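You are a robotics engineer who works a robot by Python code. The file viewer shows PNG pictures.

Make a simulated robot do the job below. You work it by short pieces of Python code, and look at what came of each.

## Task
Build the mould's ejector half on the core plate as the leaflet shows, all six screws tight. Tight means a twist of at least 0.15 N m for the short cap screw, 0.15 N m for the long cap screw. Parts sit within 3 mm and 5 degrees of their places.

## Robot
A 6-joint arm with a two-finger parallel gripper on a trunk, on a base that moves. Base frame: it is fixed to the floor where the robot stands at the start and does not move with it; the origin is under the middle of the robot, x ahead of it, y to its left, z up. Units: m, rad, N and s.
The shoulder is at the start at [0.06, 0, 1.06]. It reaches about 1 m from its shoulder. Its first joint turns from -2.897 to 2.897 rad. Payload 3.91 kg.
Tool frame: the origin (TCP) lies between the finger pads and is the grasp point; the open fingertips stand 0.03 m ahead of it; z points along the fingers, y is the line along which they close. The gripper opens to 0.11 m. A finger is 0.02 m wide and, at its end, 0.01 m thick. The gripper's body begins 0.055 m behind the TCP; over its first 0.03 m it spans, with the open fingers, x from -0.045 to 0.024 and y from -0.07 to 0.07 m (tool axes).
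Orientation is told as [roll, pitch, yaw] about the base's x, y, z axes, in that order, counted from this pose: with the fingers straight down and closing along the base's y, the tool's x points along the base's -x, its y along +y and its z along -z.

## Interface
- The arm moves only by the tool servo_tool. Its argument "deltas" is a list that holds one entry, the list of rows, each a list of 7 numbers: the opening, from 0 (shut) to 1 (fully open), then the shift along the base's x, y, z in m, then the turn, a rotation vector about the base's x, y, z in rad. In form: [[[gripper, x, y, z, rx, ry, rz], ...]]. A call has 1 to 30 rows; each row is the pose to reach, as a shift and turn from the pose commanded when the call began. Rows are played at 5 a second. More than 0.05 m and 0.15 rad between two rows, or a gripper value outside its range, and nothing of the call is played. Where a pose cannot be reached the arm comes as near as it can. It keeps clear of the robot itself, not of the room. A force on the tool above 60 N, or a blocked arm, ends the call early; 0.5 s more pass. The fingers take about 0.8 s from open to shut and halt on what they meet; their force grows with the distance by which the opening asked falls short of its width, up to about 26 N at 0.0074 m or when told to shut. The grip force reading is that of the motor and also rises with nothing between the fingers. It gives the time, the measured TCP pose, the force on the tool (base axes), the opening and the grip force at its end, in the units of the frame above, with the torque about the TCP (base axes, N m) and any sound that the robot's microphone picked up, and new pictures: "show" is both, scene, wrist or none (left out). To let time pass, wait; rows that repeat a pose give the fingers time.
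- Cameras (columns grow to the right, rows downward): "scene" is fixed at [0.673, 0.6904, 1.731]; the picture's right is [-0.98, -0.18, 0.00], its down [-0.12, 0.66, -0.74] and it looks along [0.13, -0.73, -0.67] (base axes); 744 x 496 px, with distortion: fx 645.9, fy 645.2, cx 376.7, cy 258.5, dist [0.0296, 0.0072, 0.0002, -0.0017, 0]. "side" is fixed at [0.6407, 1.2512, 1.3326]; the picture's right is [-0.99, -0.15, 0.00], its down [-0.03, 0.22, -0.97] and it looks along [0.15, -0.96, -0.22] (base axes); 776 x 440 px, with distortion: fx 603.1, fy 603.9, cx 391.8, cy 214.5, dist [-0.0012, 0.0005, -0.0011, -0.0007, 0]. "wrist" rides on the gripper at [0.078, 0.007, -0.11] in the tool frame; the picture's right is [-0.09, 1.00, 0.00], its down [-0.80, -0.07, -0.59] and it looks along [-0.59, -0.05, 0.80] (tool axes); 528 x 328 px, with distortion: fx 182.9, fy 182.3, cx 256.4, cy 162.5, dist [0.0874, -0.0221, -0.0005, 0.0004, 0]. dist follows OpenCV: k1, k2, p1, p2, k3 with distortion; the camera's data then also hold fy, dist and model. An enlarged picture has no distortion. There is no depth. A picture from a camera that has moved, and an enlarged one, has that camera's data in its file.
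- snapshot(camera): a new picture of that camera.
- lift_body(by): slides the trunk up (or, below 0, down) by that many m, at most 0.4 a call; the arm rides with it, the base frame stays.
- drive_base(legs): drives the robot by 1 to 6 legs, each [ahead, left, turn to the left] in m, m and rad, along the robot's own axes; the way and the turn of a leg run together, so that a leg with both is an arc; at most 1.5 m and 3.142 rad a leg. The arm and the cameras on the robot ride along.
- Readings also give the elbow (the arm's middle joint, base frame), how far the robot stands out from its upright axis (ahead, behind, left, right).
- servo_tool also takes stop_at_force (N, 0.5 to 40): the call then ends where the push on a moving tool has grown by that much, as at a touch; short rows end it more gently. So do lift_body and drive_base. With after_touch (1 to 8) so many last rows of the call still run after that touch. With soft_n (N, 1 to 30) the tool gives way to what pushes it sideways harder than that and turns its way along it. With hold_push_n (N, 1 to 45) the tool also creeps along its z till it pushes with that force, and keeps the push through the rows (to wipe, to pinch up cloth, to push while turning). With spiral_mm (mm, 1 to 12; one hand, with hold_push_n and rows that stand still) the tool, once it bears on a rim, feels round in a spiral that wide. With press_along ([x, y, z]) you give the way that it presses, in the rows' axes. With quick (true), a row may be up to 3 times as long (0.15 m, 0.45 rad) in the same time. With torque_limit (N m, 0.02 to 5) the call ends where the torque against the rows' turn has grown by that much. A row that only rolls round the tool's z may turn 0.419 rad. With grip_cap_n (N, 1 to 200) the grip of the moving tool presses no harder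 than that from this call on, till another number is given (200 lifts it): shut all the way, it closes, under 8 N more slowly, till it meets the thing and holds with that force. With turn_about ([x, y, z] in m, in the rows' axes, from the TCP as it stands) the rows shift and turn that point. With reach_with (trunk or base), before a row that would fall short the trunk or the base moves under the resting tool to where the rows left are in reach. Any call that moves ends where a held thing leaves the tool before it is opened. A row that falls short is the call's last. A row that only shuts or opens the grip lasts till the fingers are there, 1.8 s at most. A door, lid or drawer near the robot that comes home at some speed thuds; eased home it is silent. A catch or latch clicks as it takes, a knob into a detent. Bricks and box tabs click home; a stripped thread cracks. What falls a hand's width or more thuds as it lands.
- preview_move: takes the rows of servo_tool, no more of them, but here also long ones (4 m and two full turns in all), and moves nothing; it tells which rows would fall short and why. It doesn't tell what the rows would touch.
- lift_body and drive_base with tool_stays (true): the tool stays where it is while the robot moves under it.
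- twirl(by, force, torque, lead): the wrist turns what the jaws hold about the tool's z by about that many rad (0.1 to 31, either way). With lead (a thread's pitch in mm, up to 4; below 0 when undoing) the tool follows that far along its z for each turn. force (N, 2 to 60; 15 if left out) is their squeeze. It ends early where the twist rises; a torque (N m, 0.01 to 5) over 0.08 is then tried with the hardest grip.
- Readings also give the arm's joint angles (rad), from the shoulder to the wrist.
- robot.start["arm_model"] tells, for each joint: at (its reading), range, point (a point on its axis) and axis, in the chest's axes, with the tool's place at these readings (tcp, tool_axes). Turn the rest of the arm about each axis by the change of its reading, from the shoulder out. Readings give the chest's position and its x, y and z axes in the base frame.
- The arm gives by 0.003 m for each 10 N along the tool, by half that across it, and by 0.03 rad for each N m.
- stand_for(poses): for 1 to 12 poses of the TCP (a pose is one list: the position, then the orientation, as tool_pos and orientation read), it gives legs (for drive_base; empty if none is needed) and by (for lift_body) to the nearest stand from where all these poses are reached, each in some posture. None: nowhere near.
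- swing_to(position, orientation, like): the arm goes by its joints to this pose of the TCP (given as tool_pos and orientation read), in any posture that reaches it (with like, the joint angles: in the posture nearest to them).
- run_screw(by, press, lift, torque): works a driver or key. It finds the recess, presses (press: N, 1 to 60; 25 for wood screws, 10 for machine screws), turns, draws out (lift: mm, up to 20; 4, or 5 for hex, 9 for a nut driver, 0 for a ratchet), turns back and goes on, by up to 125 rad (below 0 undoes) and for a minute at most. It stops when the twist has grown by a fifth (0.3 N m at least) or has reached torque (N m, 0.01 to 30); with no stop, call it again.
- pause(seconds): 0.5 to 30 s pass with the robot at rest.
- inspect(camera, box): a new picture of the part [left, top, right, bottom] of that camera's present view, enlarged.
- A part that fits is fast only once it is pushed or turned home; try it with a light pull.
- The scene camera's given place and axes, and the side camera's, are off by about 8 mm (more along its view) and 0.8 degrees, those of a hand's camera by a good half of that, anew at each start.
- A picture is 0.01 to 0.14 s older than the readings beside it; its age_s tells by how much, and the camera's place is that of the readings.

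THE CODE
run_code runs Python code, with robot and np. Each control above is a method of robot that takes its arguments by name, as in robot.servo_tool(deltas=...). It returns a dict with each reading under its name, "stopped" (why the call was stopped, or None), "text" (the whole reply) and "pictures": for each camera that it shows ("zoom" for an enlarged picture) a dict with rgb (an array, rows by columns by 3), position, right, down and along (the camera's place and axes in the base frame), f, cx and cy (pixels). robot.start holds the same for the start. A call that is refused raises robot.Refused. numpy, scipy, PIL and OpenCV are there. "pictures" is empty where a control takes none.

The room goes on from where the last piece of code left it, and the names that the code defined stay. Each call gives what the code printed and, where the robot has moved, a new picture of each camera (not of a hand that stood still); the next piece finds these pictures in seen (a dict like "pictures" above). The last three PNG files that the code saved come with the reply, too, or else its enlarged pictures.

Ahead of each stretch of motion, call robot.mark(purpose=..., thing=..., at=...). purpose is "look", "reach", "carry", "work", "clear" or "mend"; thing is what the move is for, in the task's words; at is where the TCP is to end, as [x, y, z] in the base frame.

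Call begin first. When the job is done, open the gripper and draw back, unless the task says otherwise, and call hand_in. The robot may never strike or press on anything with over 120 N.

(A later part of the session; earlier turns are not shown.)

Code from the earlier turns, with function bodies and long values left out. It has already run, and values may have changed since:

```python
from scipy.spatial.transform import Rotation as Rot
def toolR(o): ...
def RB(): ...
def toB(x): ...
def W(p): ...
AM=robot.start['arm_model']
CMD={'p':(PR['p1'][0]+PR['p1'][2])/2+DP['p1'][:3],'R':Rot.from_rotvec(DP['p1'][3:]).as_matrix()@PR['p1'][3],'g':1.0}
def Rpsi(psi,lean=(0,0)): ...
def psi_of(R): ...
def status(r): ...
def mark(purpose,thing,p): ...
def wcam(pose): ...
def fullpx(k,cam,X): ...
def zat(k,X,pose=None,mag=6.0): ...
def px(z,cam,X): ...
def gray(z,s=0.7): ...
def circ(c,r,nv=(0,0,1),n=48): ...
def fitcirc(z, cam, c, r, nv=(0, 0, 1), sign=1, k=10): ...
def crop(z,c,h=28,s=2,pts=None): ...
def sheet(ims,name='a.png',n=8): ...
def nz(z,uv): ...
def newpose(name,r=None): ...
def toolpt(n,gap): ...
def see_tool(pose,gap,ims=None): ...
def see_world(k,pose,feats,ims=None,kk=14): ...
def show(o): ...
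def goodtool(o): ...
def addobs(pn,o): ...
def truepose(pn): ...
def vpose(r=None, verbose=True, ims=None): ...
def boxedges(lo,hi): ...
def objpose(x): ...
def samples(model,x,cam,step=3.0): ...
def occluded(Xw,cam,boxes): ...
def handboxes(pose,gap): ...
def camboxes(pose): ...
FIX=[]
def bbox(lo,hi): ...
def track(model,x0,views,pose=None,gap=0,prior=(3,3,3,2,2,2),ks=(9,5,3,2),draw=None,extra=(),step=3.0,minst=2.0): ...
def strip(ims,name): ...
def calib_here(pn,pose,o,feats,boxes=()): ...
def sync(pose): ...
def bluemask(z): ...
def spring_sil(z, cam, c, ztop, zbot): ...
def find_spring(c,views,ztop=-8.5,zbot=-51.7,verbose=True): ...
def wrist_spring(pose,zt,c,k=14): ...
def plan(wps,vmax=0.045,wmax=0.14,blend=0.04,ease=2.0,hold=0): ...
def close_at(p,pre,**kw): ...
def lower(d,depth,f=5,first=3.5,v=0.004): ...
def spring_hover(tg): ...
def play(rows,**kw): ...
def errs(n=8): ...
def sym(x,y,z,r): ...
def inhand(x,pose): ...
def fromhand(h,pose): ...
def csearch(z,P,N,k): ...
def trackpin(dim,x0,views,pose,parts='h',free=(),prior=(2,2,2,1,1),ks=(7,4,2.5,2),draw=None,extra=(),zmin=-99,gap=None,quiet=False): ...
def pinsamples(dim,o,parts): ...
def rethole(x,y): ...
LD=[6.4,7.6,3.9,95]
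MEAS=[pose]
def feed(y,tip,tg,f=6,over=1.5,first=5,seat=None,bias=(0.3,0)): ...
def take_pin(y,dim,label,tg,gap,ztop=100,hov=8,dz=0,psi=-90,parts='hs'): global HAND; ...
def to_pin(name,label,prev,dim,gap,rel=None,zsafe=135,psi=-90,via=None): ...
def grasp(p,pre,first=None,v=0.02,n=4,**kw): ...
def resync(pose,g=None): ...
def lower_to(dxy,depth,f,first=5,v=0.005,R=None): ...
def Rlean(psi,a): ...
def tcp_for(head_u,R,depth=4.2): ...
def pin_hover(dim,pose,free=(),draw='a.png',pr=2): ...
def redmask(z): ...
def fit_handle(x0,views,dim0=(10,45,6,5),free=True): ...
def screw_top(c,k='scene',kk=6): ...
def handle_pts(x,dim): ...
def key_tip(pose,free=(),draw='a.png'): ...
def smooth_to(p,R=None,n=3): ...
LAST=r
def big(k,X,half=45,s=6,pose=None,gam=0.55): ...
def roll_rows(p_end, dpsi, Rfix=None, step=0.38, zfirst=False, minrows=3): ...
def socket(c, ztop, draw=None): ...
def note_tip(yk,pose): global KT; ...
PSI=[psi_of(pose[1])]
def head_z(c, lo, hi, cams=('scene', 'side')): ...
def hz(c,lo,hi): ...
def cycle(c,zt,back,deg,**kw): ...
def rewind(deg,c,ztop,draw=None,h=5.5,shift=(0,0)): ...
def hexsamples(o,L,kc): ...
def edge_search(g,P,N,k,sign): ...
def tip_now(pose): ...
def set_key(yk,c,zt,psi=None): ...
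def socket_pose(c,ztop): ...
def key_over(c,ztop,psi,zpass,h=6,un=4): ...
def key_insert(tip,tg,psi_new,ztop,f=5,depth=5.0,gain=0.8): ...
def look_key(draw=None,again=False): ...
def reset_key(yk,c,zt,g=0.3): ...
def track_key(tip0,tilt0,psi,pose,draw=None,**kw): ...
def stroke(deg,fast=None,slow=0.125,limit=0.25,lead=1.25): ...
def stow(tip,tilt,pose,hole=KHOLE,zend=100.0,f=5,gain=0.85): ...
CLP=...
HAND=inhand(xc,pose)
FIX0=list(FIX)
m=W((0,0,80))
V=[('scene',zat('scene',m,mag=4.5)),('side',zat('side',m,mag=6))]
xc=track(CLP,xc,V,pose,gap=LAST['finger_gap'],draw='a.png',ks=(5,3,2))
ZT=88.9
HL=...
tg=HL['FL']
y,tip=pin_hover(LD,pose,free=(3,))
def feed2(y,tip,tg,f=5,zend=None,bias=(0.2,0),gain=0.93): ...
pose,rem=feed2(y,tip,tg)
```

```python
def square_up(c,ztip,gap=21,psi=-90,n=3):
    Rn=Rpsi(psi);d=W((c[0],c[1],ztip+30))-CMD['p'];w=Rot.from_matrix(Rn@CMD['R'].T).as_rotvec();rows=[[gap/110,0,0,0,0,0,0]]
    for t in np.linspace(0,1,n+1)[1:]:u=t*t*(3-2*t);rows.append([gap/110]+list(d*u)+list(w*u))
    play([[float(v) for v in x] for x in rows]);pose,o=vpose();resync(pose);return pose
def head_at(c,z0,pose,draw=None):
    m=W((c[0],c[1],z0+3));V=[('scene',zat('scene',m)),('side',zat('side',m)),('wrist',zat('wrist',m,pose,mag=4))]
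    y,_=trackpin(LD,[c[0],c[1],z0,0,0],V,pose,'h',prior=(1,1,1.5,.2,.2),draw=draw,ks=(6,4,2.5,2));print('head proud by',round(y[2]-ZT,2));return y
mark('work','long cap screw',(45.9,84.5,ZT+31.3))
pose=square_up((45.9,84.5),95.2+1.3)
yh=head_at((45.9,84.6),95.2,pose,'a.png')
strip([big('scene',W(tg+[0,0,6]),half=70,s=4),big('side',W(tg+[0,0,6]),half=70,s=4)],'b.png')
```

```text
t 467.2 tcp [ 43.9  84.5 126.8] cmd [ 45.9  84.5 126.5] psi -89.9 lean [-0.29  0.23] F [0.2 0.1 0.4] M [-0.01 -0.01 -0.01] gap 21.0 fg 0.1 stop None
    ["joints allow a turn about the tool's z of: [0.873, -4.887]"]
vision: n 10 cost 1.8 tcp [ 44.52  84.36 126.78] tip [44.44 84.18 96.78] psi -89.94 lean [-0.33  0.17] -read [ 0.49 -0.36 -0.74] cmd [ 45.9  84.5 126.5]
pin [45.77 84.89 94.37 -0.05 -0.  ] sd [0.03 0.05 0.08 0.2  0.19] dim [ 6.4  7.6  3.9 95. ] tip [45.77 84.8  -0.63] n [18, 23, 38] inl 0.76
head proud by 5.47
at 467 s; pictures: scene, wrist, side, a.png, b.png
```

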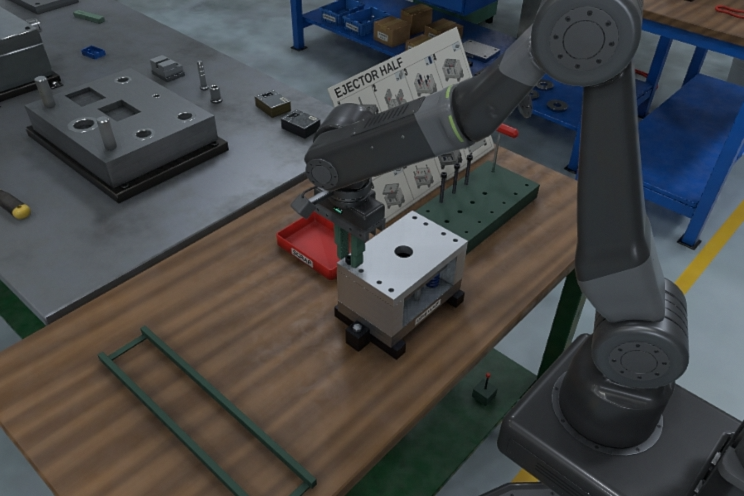

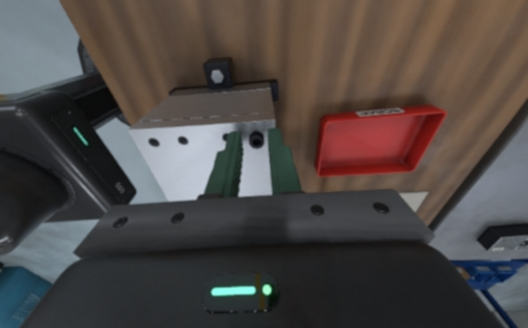

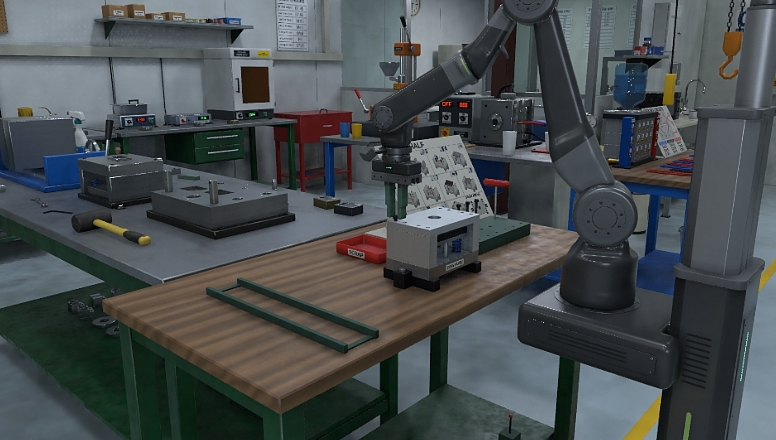

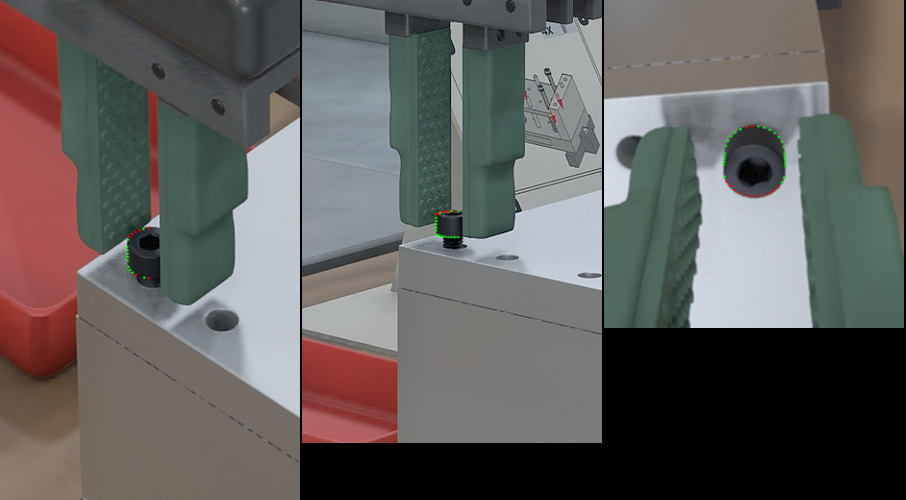

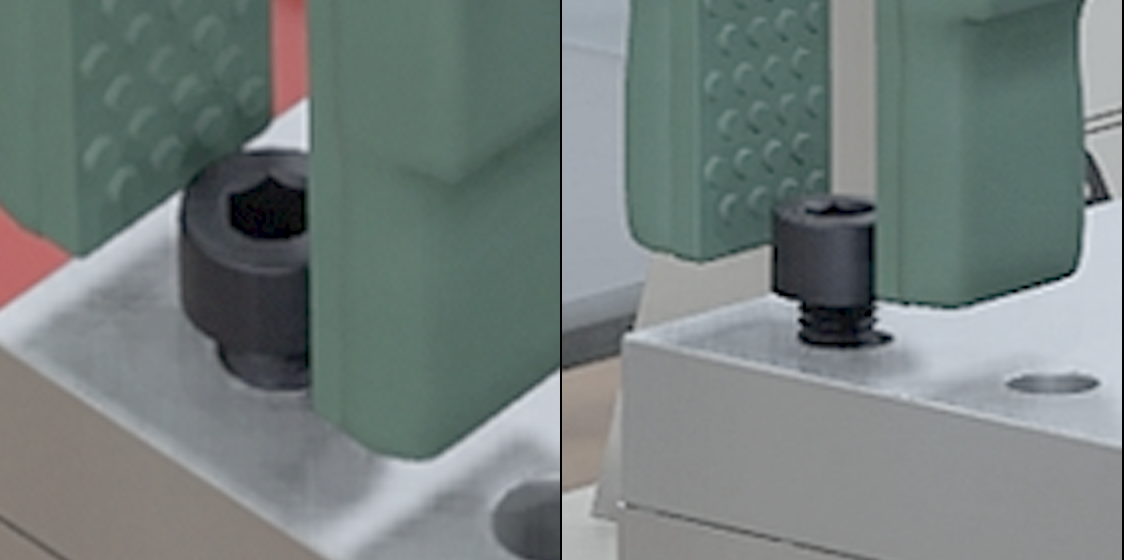

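```python
def twirl(by,**kw):
    global LAST
    r=robot.twirl(by=by,**kw);LAST=r;status(r)
    CMD['p']=np.array(r['tool_pos'],float);CMD['R']=Rpsi(psi_of(toolR(r['orientation'])));CMD['g']=r['finger_gap']/0.11
    pose,o=vpose();resync(pose,1.0);return pose
pose=smooth_to((45.5,84.8,125.9),n=2)
pose=twirl(6.3,lead=1.25,force=18,torque=0.25)
yh=head_at((45.8,84.8),93.2,pose,'a.png')
```

```text
t 467.9 tcp [ 45.2  84.4 124.9] cmd [ 45.5  84.8 125.9] psi -89.9 lean [-0.29  0.23] F [0.4 0.6 0.5] M [0.   0.   0.01] gap 21.0 fg 0.0 stop None
    ["joints allow a turn about the tool's z of: [0.873, -4.887]"]
vision: n 10 cost 2.5 tcp [ 45.57  85.25 125.88] tip [45.49 85.02 95.88] psi -89.9 lean [-0.43  0.14] -read [0.14 1.08 0.34] cmd [ 45.5  84.8 125.9]
t 493.4 tcp [ 45.2  85.  125.6] cmd [ 45.6  85.2 125.9] psi -91.4 lean [0.01 0.34] F [ 0.1 -0.2  0.7] M [-0.04 -0.01  0.02] gap 21.0 fg 0.1 stop None
    ['mean force: [-0.01, 0.3, -0.33]', 'fingers rolled: 6.301', 'strokes: 3']
vision: n 10 cost 1.3 tcp [ 46.3   84.48 125.96] tip [46.11 84.43 95.96] psi -91.42 lean [-0.09  0.36] -read [ 0.25 -0.33 -0.22] cmd [ 45.22  85.02 125.64]
pin [45.97 84.7  93.   -0.03 -0.01] sd [0.03 0.05 0.07 0.2  0.19] dim [ 6.4  7.6  3.9 95. ] tip [45.98 84.65 -2.  ] n [17, 20, 38] inl 0.8
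head proud by 4.1
at 493 s; pictures: scene, wrist, side, a.png
```

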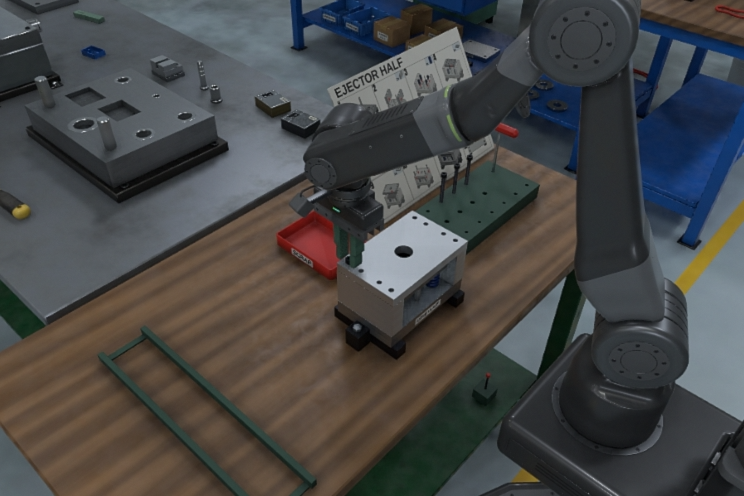

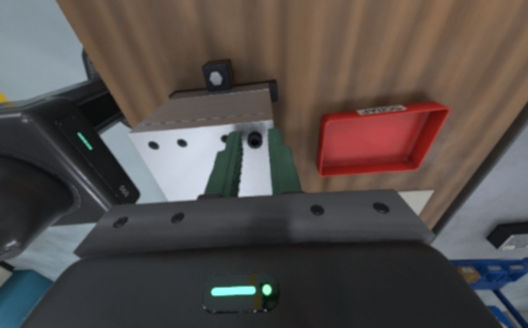

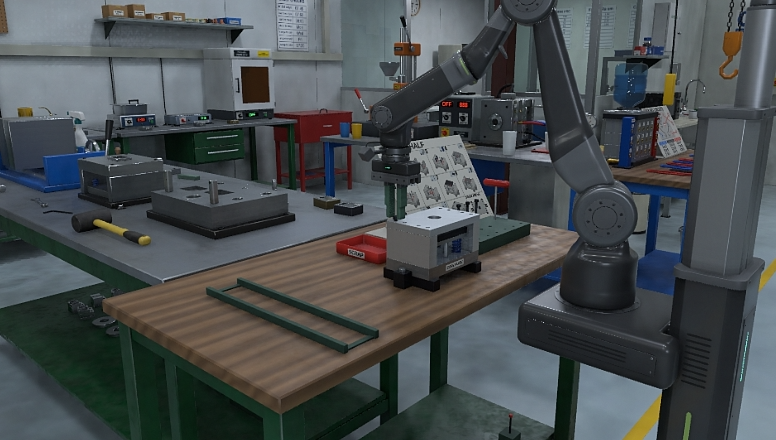

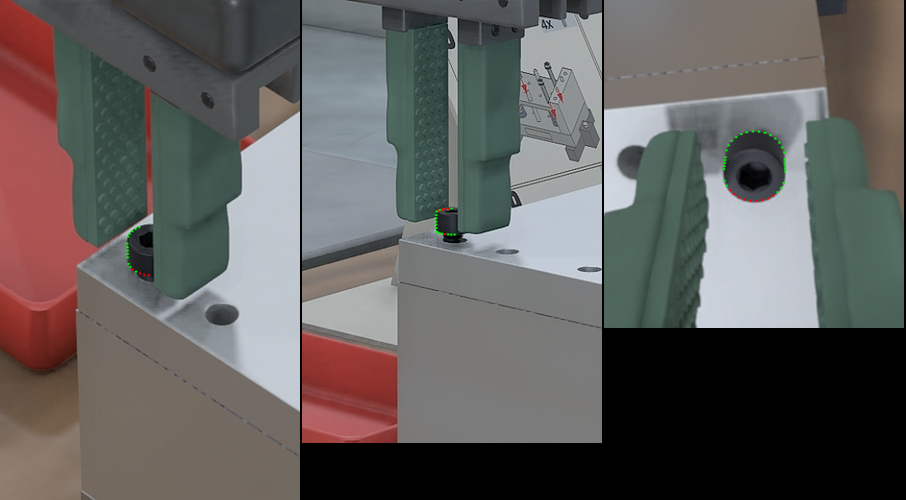

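```python
PSI[0]=psi_of(CMD['R']);print(PSI)
def prof(a,step=0.385):
    n=int(np.ceil(abs(a)/step))+1;t=np.linspace(0,1,n+1)[1:];ta=1/n
    return np.where(t<ta,t*t/(2*ta),np.where(t>1-ta,1-ta-(1-t)**2/(2*ta),t-ta/2))/(1-ta) if n>2 else t
def fback(psi,c,zu,gap=21,up=1.7):
    # open fingers, roll back to psi about the screw, and re-centre on the way
    a=np.radians(psi-PSI[0]);d=W((c[0],c[1],zu+up+30))-CMD['p'];rows=[]
    if CMD['g']<0.15:rows.append([gap/110,0,0,0,0,0,0])
    ax=-CMD['R'][:,2]
    for u in prof(a):rows.append([gap/110]+list(d*u)+list(ax*a*u))
    play([[float(v) for v in x] for x in rows]);PSI[0]=psi;pose,o=vpose();resync(pose,0.7);return pose
def fturn(psi,limit=0.22,fast=None,slow=0.13,dxy=(0,0),dz=0):
    deg=PSI[0]-psi;a=np.radians(deg);R0=CMD['R'].copy();ax=-R0[:,2];d0=RB()@np.r_[dxy,dz]/1000
    if CMD['g']>0.05:play([[0]+[float(v) for v in d0]+[0,0,0]])
    if fast is None:A=list(prof(a)*a)
    else:
        fa=np.radians(np.clip(fast,0,deg));A=[];x=0
        while x<a-1e-6 and len(A)<30:
            st=0.18 if not A else 0.38
            if x+st>fa:st=max(slow,fa-x)
            x=min(a,x+st);A.append(x)
    rows=[[0,0,0,-1.25*x/(2*np.pi)/1000]+list(-ax*x) for x in A]
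    r=play([[float(v) for v in x] for x in rows],torque_limit=limit);pn=psi_of(toolR(r['orientation']))
    if r['stopped']:
        got=PSI[0]-((PSI[0]-pn+5)%360-5);CMD['R']=Rot.from_rotvec(ax*np.radians(got-PSI[0])).as_matrix()@R0
    else:got=PSI[0]-np.degrees(A[-1])
    t=PSI[0]-got;print('turned',round(t,1));PSI[0]=got;pose,o=vpose();resync(pose,0.7);return pose,t
cs=np.array([46.0,84.65]);zu=93.0
pose=fback(183,cs,zu)
yh=head_at(cs,zu,pose,'a.png')
```

```text
[np.float64(-91.3642768672073)]
t 496.7 tcp [ 46.4  86.3 124.5] cmd [ 46.   84.6 124.7] psi -177.0 lean [0.34 0.08] F [ 0.9 -1.   0.9] M [ 0.01 -0.03  0.03] gap 21.0 fg 0.1 stop None
    ["joints allow a turn about the tool's z of: [5.76, -0.175]"]
vision: n 3 cost 0.2 tcp [ 45.48  85.25 124.49] tip [45.41 85.39 94.49] psi -176.99 lean [0.27 0.14] -read [-0.21 -0.19  0.2 ] cmd [ 46.    84.65 124.7 ]
pin [45.58 84.88 93.49 -0.03 -0.05] sd [0.05 0.03 0.07 0.19 0.2 ] dim [ 6.4  7.6  3.9 95. ] tip [45.66 84.83 -1.51] n [15, 17, 38] inl 0.84
head proud by 4.59
at 497 s; pictures: scene, wrist, side, a.png
```

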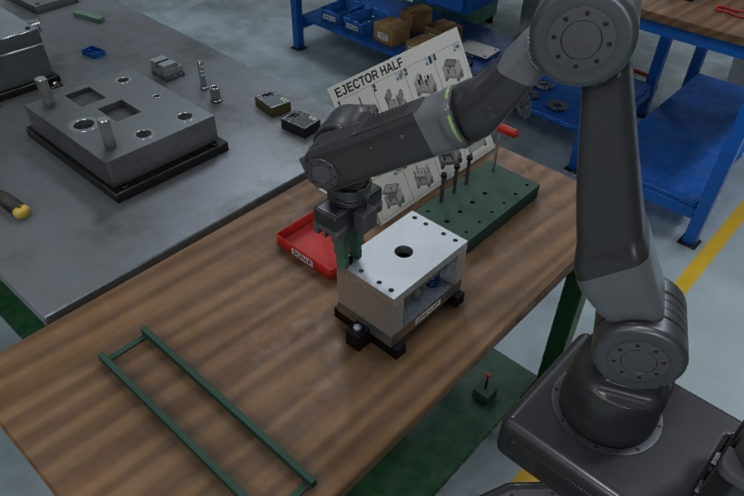

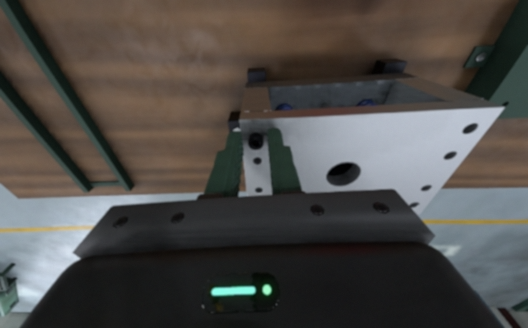

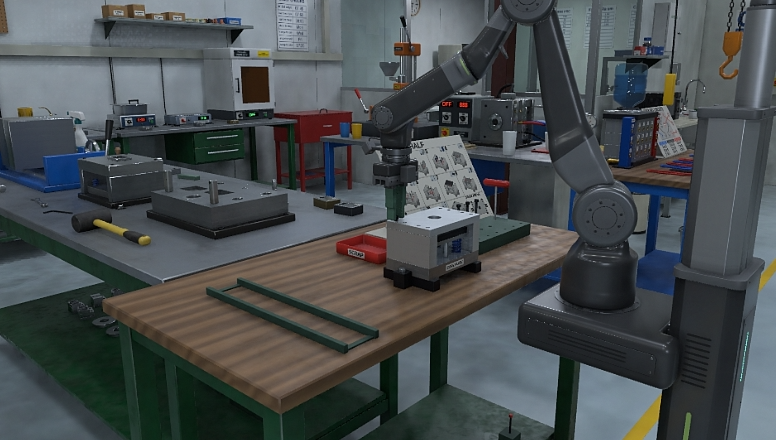

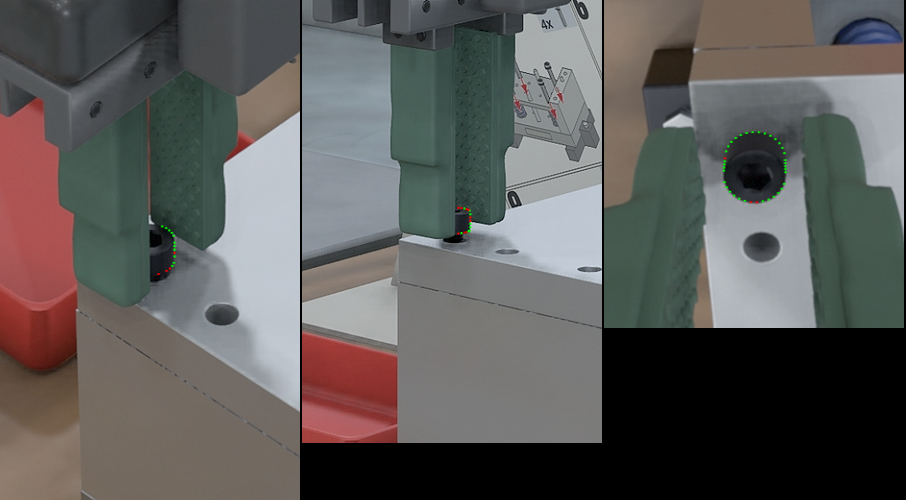

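```python
zu=93.2
pose,t=fturn(-137);zu-=1.25*t/360;assert not LAST['stopped']
pose=fback(183,cs,zu);yh=head_at(cs,zu,pose);print('expected',round(zu-ZT,2));assert abs(yh[2]-zu)<0.9
pose,t=fturn(-137);zu-=1.25*t/360;assert not LAST['stopped']
pose=fback(183,cs,zu);yh=head_at(cs,zu,pose,'a.png');print('expected',round(zu-ZT,2))
```

```text
t 497.4 tcp [ 45.9  85.6 123. ] cmd [ 45.6  85.1 124.6] psi -177.0 lean [0.34 0.08] F [-0.7  0.6  0.8] M [0.01 0.01 0.  ] gap 12.1 fg 25.5 stop None
    ['mean force: [0.08, -0.08, 0.01]', "joints allow a turn about the tool's z of: [5.76, -0.175]"]
t 501.0 tcp [ 45.6  84.3 122.9] cmd [ 45.6  85.1 123.4] psi -137.4 lean [-0.19  0.21] F [ 1.9 -2.1  0.5] M [-0.01 -0.04  0.02] gap 12.1 fg 26.0 stop None
    ["joints allow a turn about the tool's z of: [0.175, -5.76]"]
turned 320.0
vision: n 0 cost 0.0 tcp [ 45.47  83.77 123.02] tip [45.27 83.62 93.03] psi -137.4 lean [-0.28  0.4 ] -read [0. 0. 0.] cmd [ 45.64  85.07 123.44]
t 505.3 tcp [ 44.5  84.8 122.3] cmd [ 46.   84.6 123.8] psi -176.9 lean [0.21 0.3 ] F [-0.3  0.4  0.1] M [ 0.02 -0.03  0.  ] gap 21.2 fg 0.1 stop None
    ["joints allow a turn about the tool's z of: [5.76, -0.175]"]
vision: n 3 cost 2.3 tcp [ 45.69  85.02 123.31] tip [45.45 85.06 93.31] psi -176.99 lean [0.09 0.45] -read [0.97 0.54 0.96] cmd [ 46.    84.65 123.79]
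pin [45.6  84.72 92.27 -0.02 -0.05] sd [0.05 0.03 0.07 0.2  0.2 ] dim [ 6.4  7.6  3.9 95. ] tip [45.67 84.68 -2.73] n [16, 17, 37] inl 0.84
head proud by 3.37
expected 3.19
t 505.8 tcp [ 46.3  85.6 124. ] cmd [ 45.8  84.9 123.5] psi -177.0 lean [0.15 0.47] F [ 0.3 -0.1  0.7] M [0.02 0.02 0.01] gap 11.7 fg 26.2 stop None
    ['mean force: [-0.22, 0.04, -0.31]', "joints allow a turn about the tool's z of: [5.76, -0.175]"]
t 509.5 tcp [ 46.   86.4 122.8] cmd [ 45.8  84.9 122.3] psi -137.3 lean [-0.17 -0.16] F [ 3.7 -4.   1.3] M [-0.09 -0.04  0.05] gap 11.6 fg 26.3 stop None
    ["joints allow a turn about the tool's z of: [0.175, -5.76]"]
turned 320.0
vision: n 0 cost 0.0 tcp [ 45.48  85.5  122.66] tip [45.5  85.39 92.66] psi -137.36 lean [-0.21 -0.03] -read [0. 0. 0.] cmd [ 45.78  84.91 122.34]
t 514.6 tcp [ 45.8  86.1 122.8] cmd [ 46.   84.6 122.7] psi -177.0 lean [0.05 0.23] F [ 0.8  0.4 -0.1] M [ 0.01 -0.01  0.03] gap 20.4 fg 0.1 stop None
    ["joints allow a turn about the tool's z of: [5.76, -0.175]"]
vision: n 4 cost 0.9 tcp [ 45.51  85.99 122.27] tip [45.37 85.99 92.27] psi -177.06 lean [0.   0.27] -read [-0.28 -0.48 -0.56] cmd [ 46.    84.65 122.68]
pin [45.75 84.6  90.77 -0.02 -0.05] sd [0.05 0.03 0.06 0.2  0.2 ] dim [ 6.4  7.6  3.9 95. ] tip [45.82 84.58 -4.23] n [16, 17, 36] inl 0.86
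head proud by 1.87
expected 2.08
at 515 s; pictures: scene, wrist, side, a.png
```

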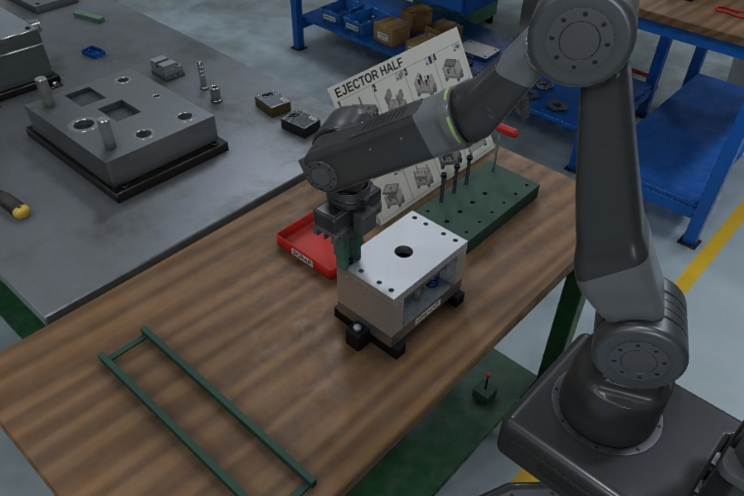

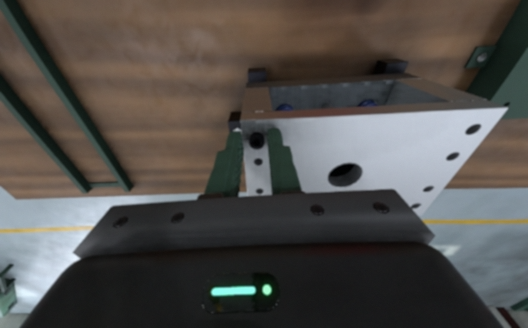

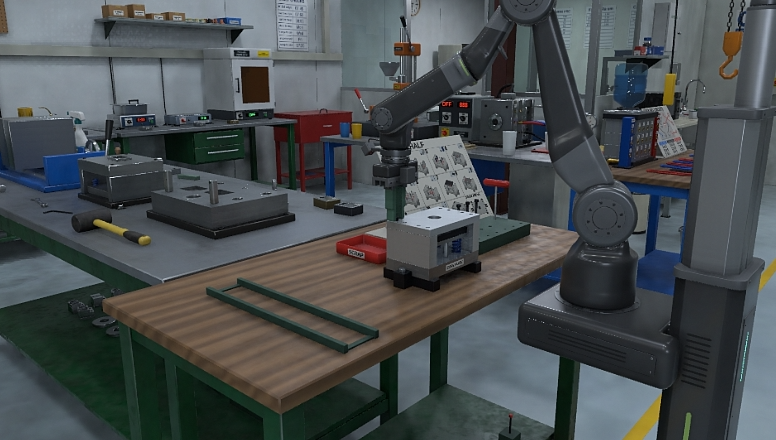

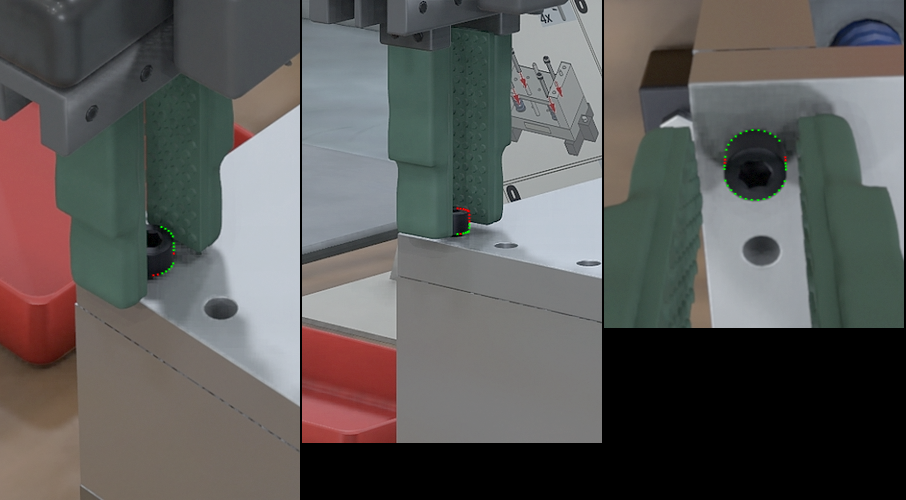

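```python
zu=90.95
pose,t=fturn(-137,dz=0.3);zu-=1.25*t/360;print('expected',zu-ZT);ZH={'FL':zu};CS={'FL':np.array([45.85,84.7])}
assert not LAST['stopped']
pose,y=to_pin('L2','long cap screw','long cap screw',LD,26,rel=22,zsafe=152)
yh=head_at(CS['FL'],zu,pose,'a.png')
```

```text
t 515.4 tcp [ 46.3  85.  122.2] cmd [ 45.7  85.6 122.7] psi -177.0 lean [-0.07  0.28] F [ 0.5 -3.   0.6] M [-0.05 -0.01  0.01] gap 12.3 fg 26.0 stop None
    ["joints allow a turn about the tool's z of: [5.76, -0.175]"]
t 519.0 tcp [ 46.6  84.9 120.8] cmd [ 45.7  85.6 121.6] psi -137.2 lean [0.25 0.07] F [ 0.8  1.  -0.3] M [0.03 0.06 0.  ] gap 12.2 fg 25.7 stop None
    ["joints allow a turn about the tool's z of: [0.175, -5.76]"]
turned 320.0
vision: n 0 cost 0.0 tcp [ 45.99  84.7  121.28] tip [45.87 84.76 91.28] psi -137.21 lean [0.11 0.24] -read [0. 0. 0.] cmd [ 45.66  85.59 121.58]
expected 0.9388888888888829
t 519.7 tcp [ 46.8  84.7 121.2] cmd [ 45.9  85.  121.4] psi -137.3 lean [0.33 0.15] F [-0.4 -0.7 -0.2] M [ 0.02 -0.03  0.04] gap 22.0 fg 0.0 stop None
    ['mean force: [-0.09, 0.61, -1.01]', "joints allow a turn about the tool's z of: [0.175, -5.76]"]
t 523.9 tcp [ 120.5 -271.    95.1] cmd [ 120.7 -271.4   94.2] psi -90.2 lean [-0.29  0.17] F [-0.3 -0.3 -0.1] M [-0.02  0.02 -0.03] gap 26.4 fg 0.0 stop None
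    ["joints allow a turn about the tool's z of: [1.745, -4.189]"]
vision: n 9 cost 1.8 tcp [ 121.39 -271.88   94.62] tip [ 121.28 -272.06   64.62] psi -90.1 lean [-0.34  0.21] -read [ 0.75 -0.45 -0.67] cmd [ 120.66 -271.43   94.2 ]
pin [ 120.04 -272.84   49.31   -0.02   -0.04] sd [0.02 0.04 0.05 0.08 0.04] dim [ 6.4  7.6  3.9 95. ] tip [ 120.1  -272.88  -45.69] n [100, 43, 110] inl 0.92
pin [45.92 84.77 89.56 -0.01 -0.04] sd [0.09 0.1  0.07 0.19 0.19] dim [ 6.4  7.6  3.9 95. ] tip [45.99 84.76 -5.44] n [38, 38, 0] inl 0.74
head proud by 0.66
at 524 s; pictures: scene, wrist, side, a.png
```

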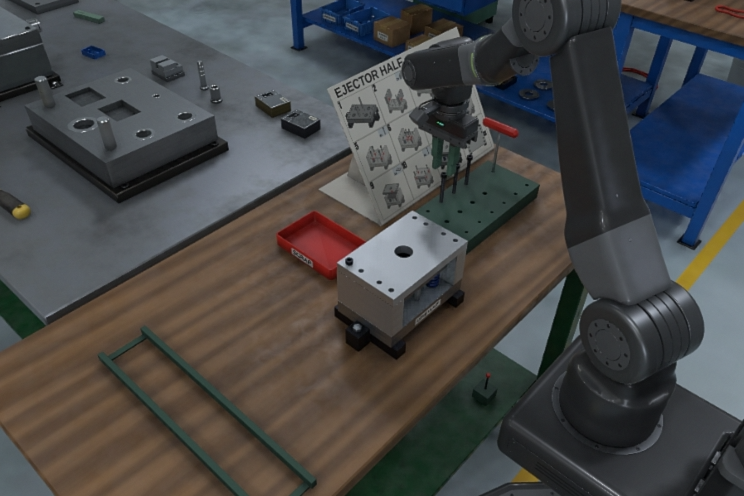

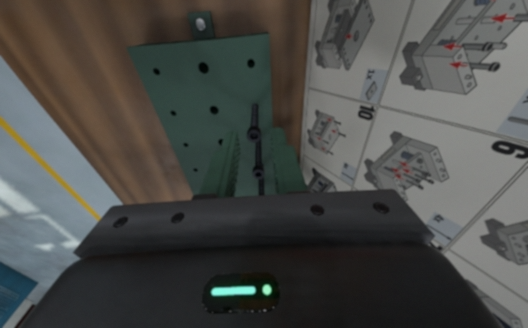

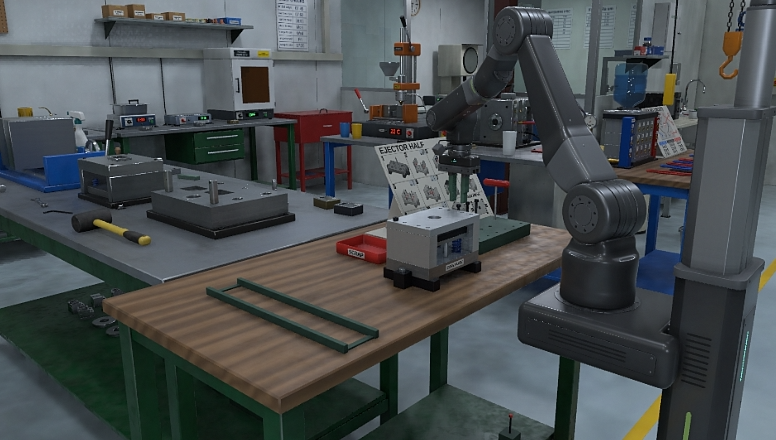

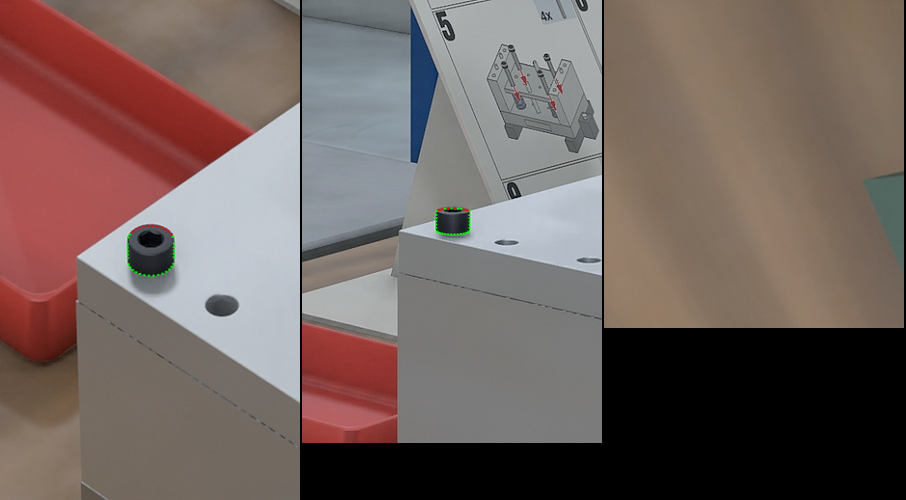

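```python
print(AM if not isinstance(AM,dict) else {k:(v if k!='joints' else v[-1]) for k,v in AM.items()})
def plate_now(draw=None):
    F0=list(FIX);FIX.clear();m=W((0,0,80));V=[('scene',zat('scene',m,mag=4.5)),('side',zat('side',m,mag=6))]
    try:x=track(CLP,[-0.6,-0.5,72.4,0,0,0],V,MEAS[0],gap=LAST['finger_gap'],draw=draw,ks=(5,3,2))
    finally:FIX.extend(F0)
    return x
xc=plate_now()
def hole(n,xc):
    l=np.array([46.05 if n[0]=='F' else -46.05,84.65 if n[1]=='L' else -84.65,16.5]);p,R=objpose(xc);h=toB(p+R@l/1000)
    return np.r_[0.7*h[:2]+0.3*l[:2],ZT]
tg=hole('NR',xc);print(tg)
pose=take_pin(y,LD,'long cap screw',tg,20,ztop=110,hov=9,dz=2.0)
y,tip=pin_hover(LD,pose)
```

```text
{'at': [-0.5229, 0.19129, 0.0, 1.57987, 0.0, 1.37043, 0.5229], 'range': [[-2.86234, 2.86234], [-1.46608, 2.05949], [0.0, 0.0], [0.03491, 2.6529], [-2.86234, 2.86234], [-2.00713, 2.00713], [-3.00197, 3.00197]], 'point': [[0.0597, -0.0003, -0.1799], [0.0596, -0.0004, 0.0001], [0.0808, 0.0118, 0.1268], [0.0877, 0.0157, 0.4318], [0.177, 0.0672, 0.3599], [0.4173, 0.1306, 0.3113], [0.4174, 0.1306, 0.2413]], 'axis': [[0.0004, 0.0004, -1.0], [-0.4994, 0.8664, 0.0002], [0.0, 0.0, 0.0], [-0.4994, 0.8664, 0.0002], [0.8491, 0.4895, -0.1985], [-0.4994, 0.8664, 0.0001], [0.0004, 0.0004, -1.0]], 'slides': [False, False, False, False, False, False, False], 'tcp': [0.4174, 0.1307, 0.1063], 'tool_axes': [[-1.0, -0.0001, -0.0004], [-0.0001, 1.0, 0.0004], [0.0004, 0.0004, -1.0]]}
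track [-0.59 -0.51 72.43 -0.02 -0.09 -0.07] sd [0.02 0.03 0.02 0.01 0.01 0.01] n [481, 502] inl 0.96
[-46.5505 -84.9632  88.9   ]
t 525.4 tcp [ 121.  -273.3   80.7] cmd [ 120.  -272.8   80.6] psi -90.1 lean [-0.23  0.4 ] F [-0.1  0.1 -0.4] M [-0.01 -0.01 -0.03] gap 12.4 fg 26.2 stop None
    ["joints allow a turn about the tool's z of: [1.745, -4.189]"]
vision: n 9 cost 1.9 tcp [ 121.34 -273.35   80.16] tip [ 121.19 -273.47   50.16] psi -90.06 lean [-0.23  0.28] -read [ 0.68  0.01 -0.51] cmd [ 120.04 -272.84   80.61]
pin [ 121.1  -272.94   49.41   -0.25    0.46] sd [0.02 0.06 0.11 0.1  0.04] dim [ 6.4  7.6  3.9 95. ] tip [ 120.33 -273.36  -45.58] n [86, 103] inl 0.97
in hand [ 0.5356 -0.0952 30.7418]
t 528.7 tcp [-46.4 -86.  223.9] cmd [-46.6 -86.2 223.7] psi -90.1 lean [-0.23  0.4 ] F [-0.1  0.1 -0.6] M [-0.01 -0.02  0.01] gap 12.2 fg 26.2 stop None
    ["joints allow a turn about the tool's z of: [1.396, -4.538]"]
vision: n 9 cost 1.2 tcp [-48.22 -85.82 224.39] tip [-48.4  -85.96 194.39] psi -90.11 lean [-0.27  0.34] -read [-0.63  0.05  0.49] cmd [-46.55 -86.16 223.71]
pred [-48.5  -85.43 193.64  -0.29   0.51   0.  ]
pin [-48.47 -85.31 193.55  -0.04   0.29] sd [0.02 0.04 0.06 0.04 0.03] dim [ 6.4  7.6  3.9 95. ] tip [-48.96 -85.38  98.56] n [140, 143, 151] inl 0.82
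at 529 s; pictures: scene, wrist, side, a.png
```

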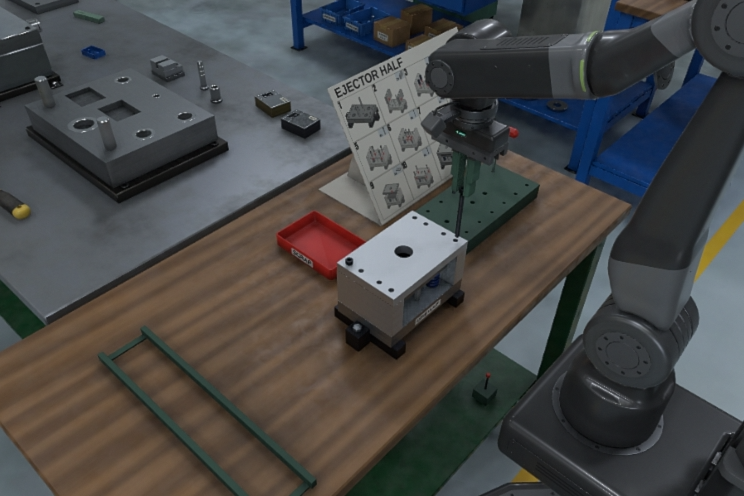

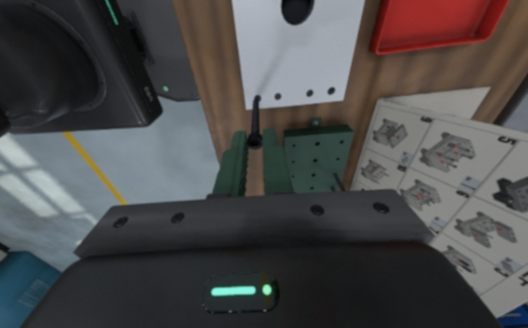

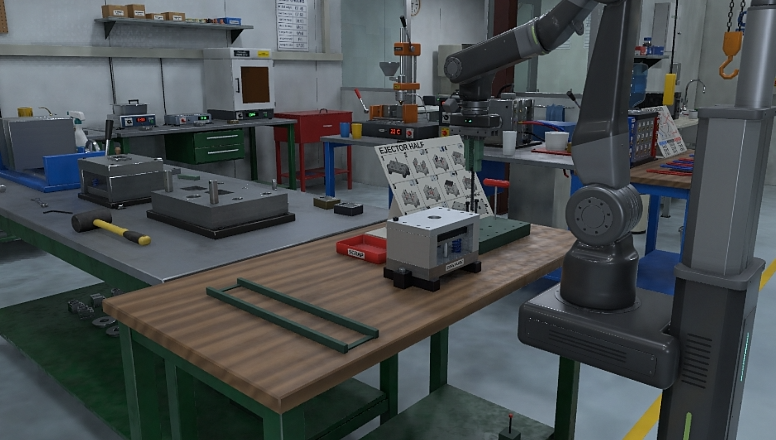

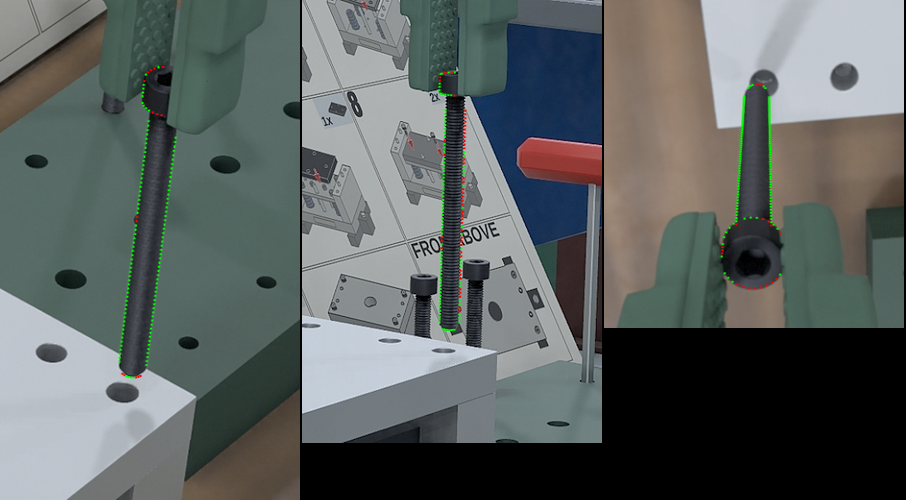

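```python
pose,rem=feed2(y,tip,tg,bias=(0.1,0),gain=0.88,zend=ZT+4)
strip([big('scene',W(tg+[0,0,6]),half=70,s=4),big('side',W(tg+[0,0,6]),half=70,s=4)],'b.png');print(LAST['joint angles'])
```

```text
t 534.1 tcp [-46.5 -83.4 124.6] cmd [-46.5 -83.4 124.6] psi -90.1 lean [ 0.06 -0.06] F [ 2.7 -0.  -1.6] M [-0.02 -0.02 -0.02] gap 12.2 fg 26.1 stop stopped in row 23: the force on the tool changed by as much as was asked; the commanded pose now lies on the row's line, as far along as the tool got
    ["joints allow a turn about the tool's z of: [1.396, -4.538]", "stopped in row 23: the force on the tool changed by as much as was asked; the commanded pose now lies on the row's line, as far along as the tool got"]
vision: n 9 cost 1.6 tcp [-46.31 -84.88 125.22] tip [-46.29 -84.83  95.22] psi -90.06 lean [ 0.08 -0.04] -read [0.83 0.17 0.38] cmd [-46.52 -83.36 124.64]
head underside [-46.38 -84.3   94.48] above plate 5.58
[-0.056, 0.297, 0.0, 1.908, 0.002, 0.937, 1.621]
at 534 s; pictures: scene, wrist, side, b.png
```

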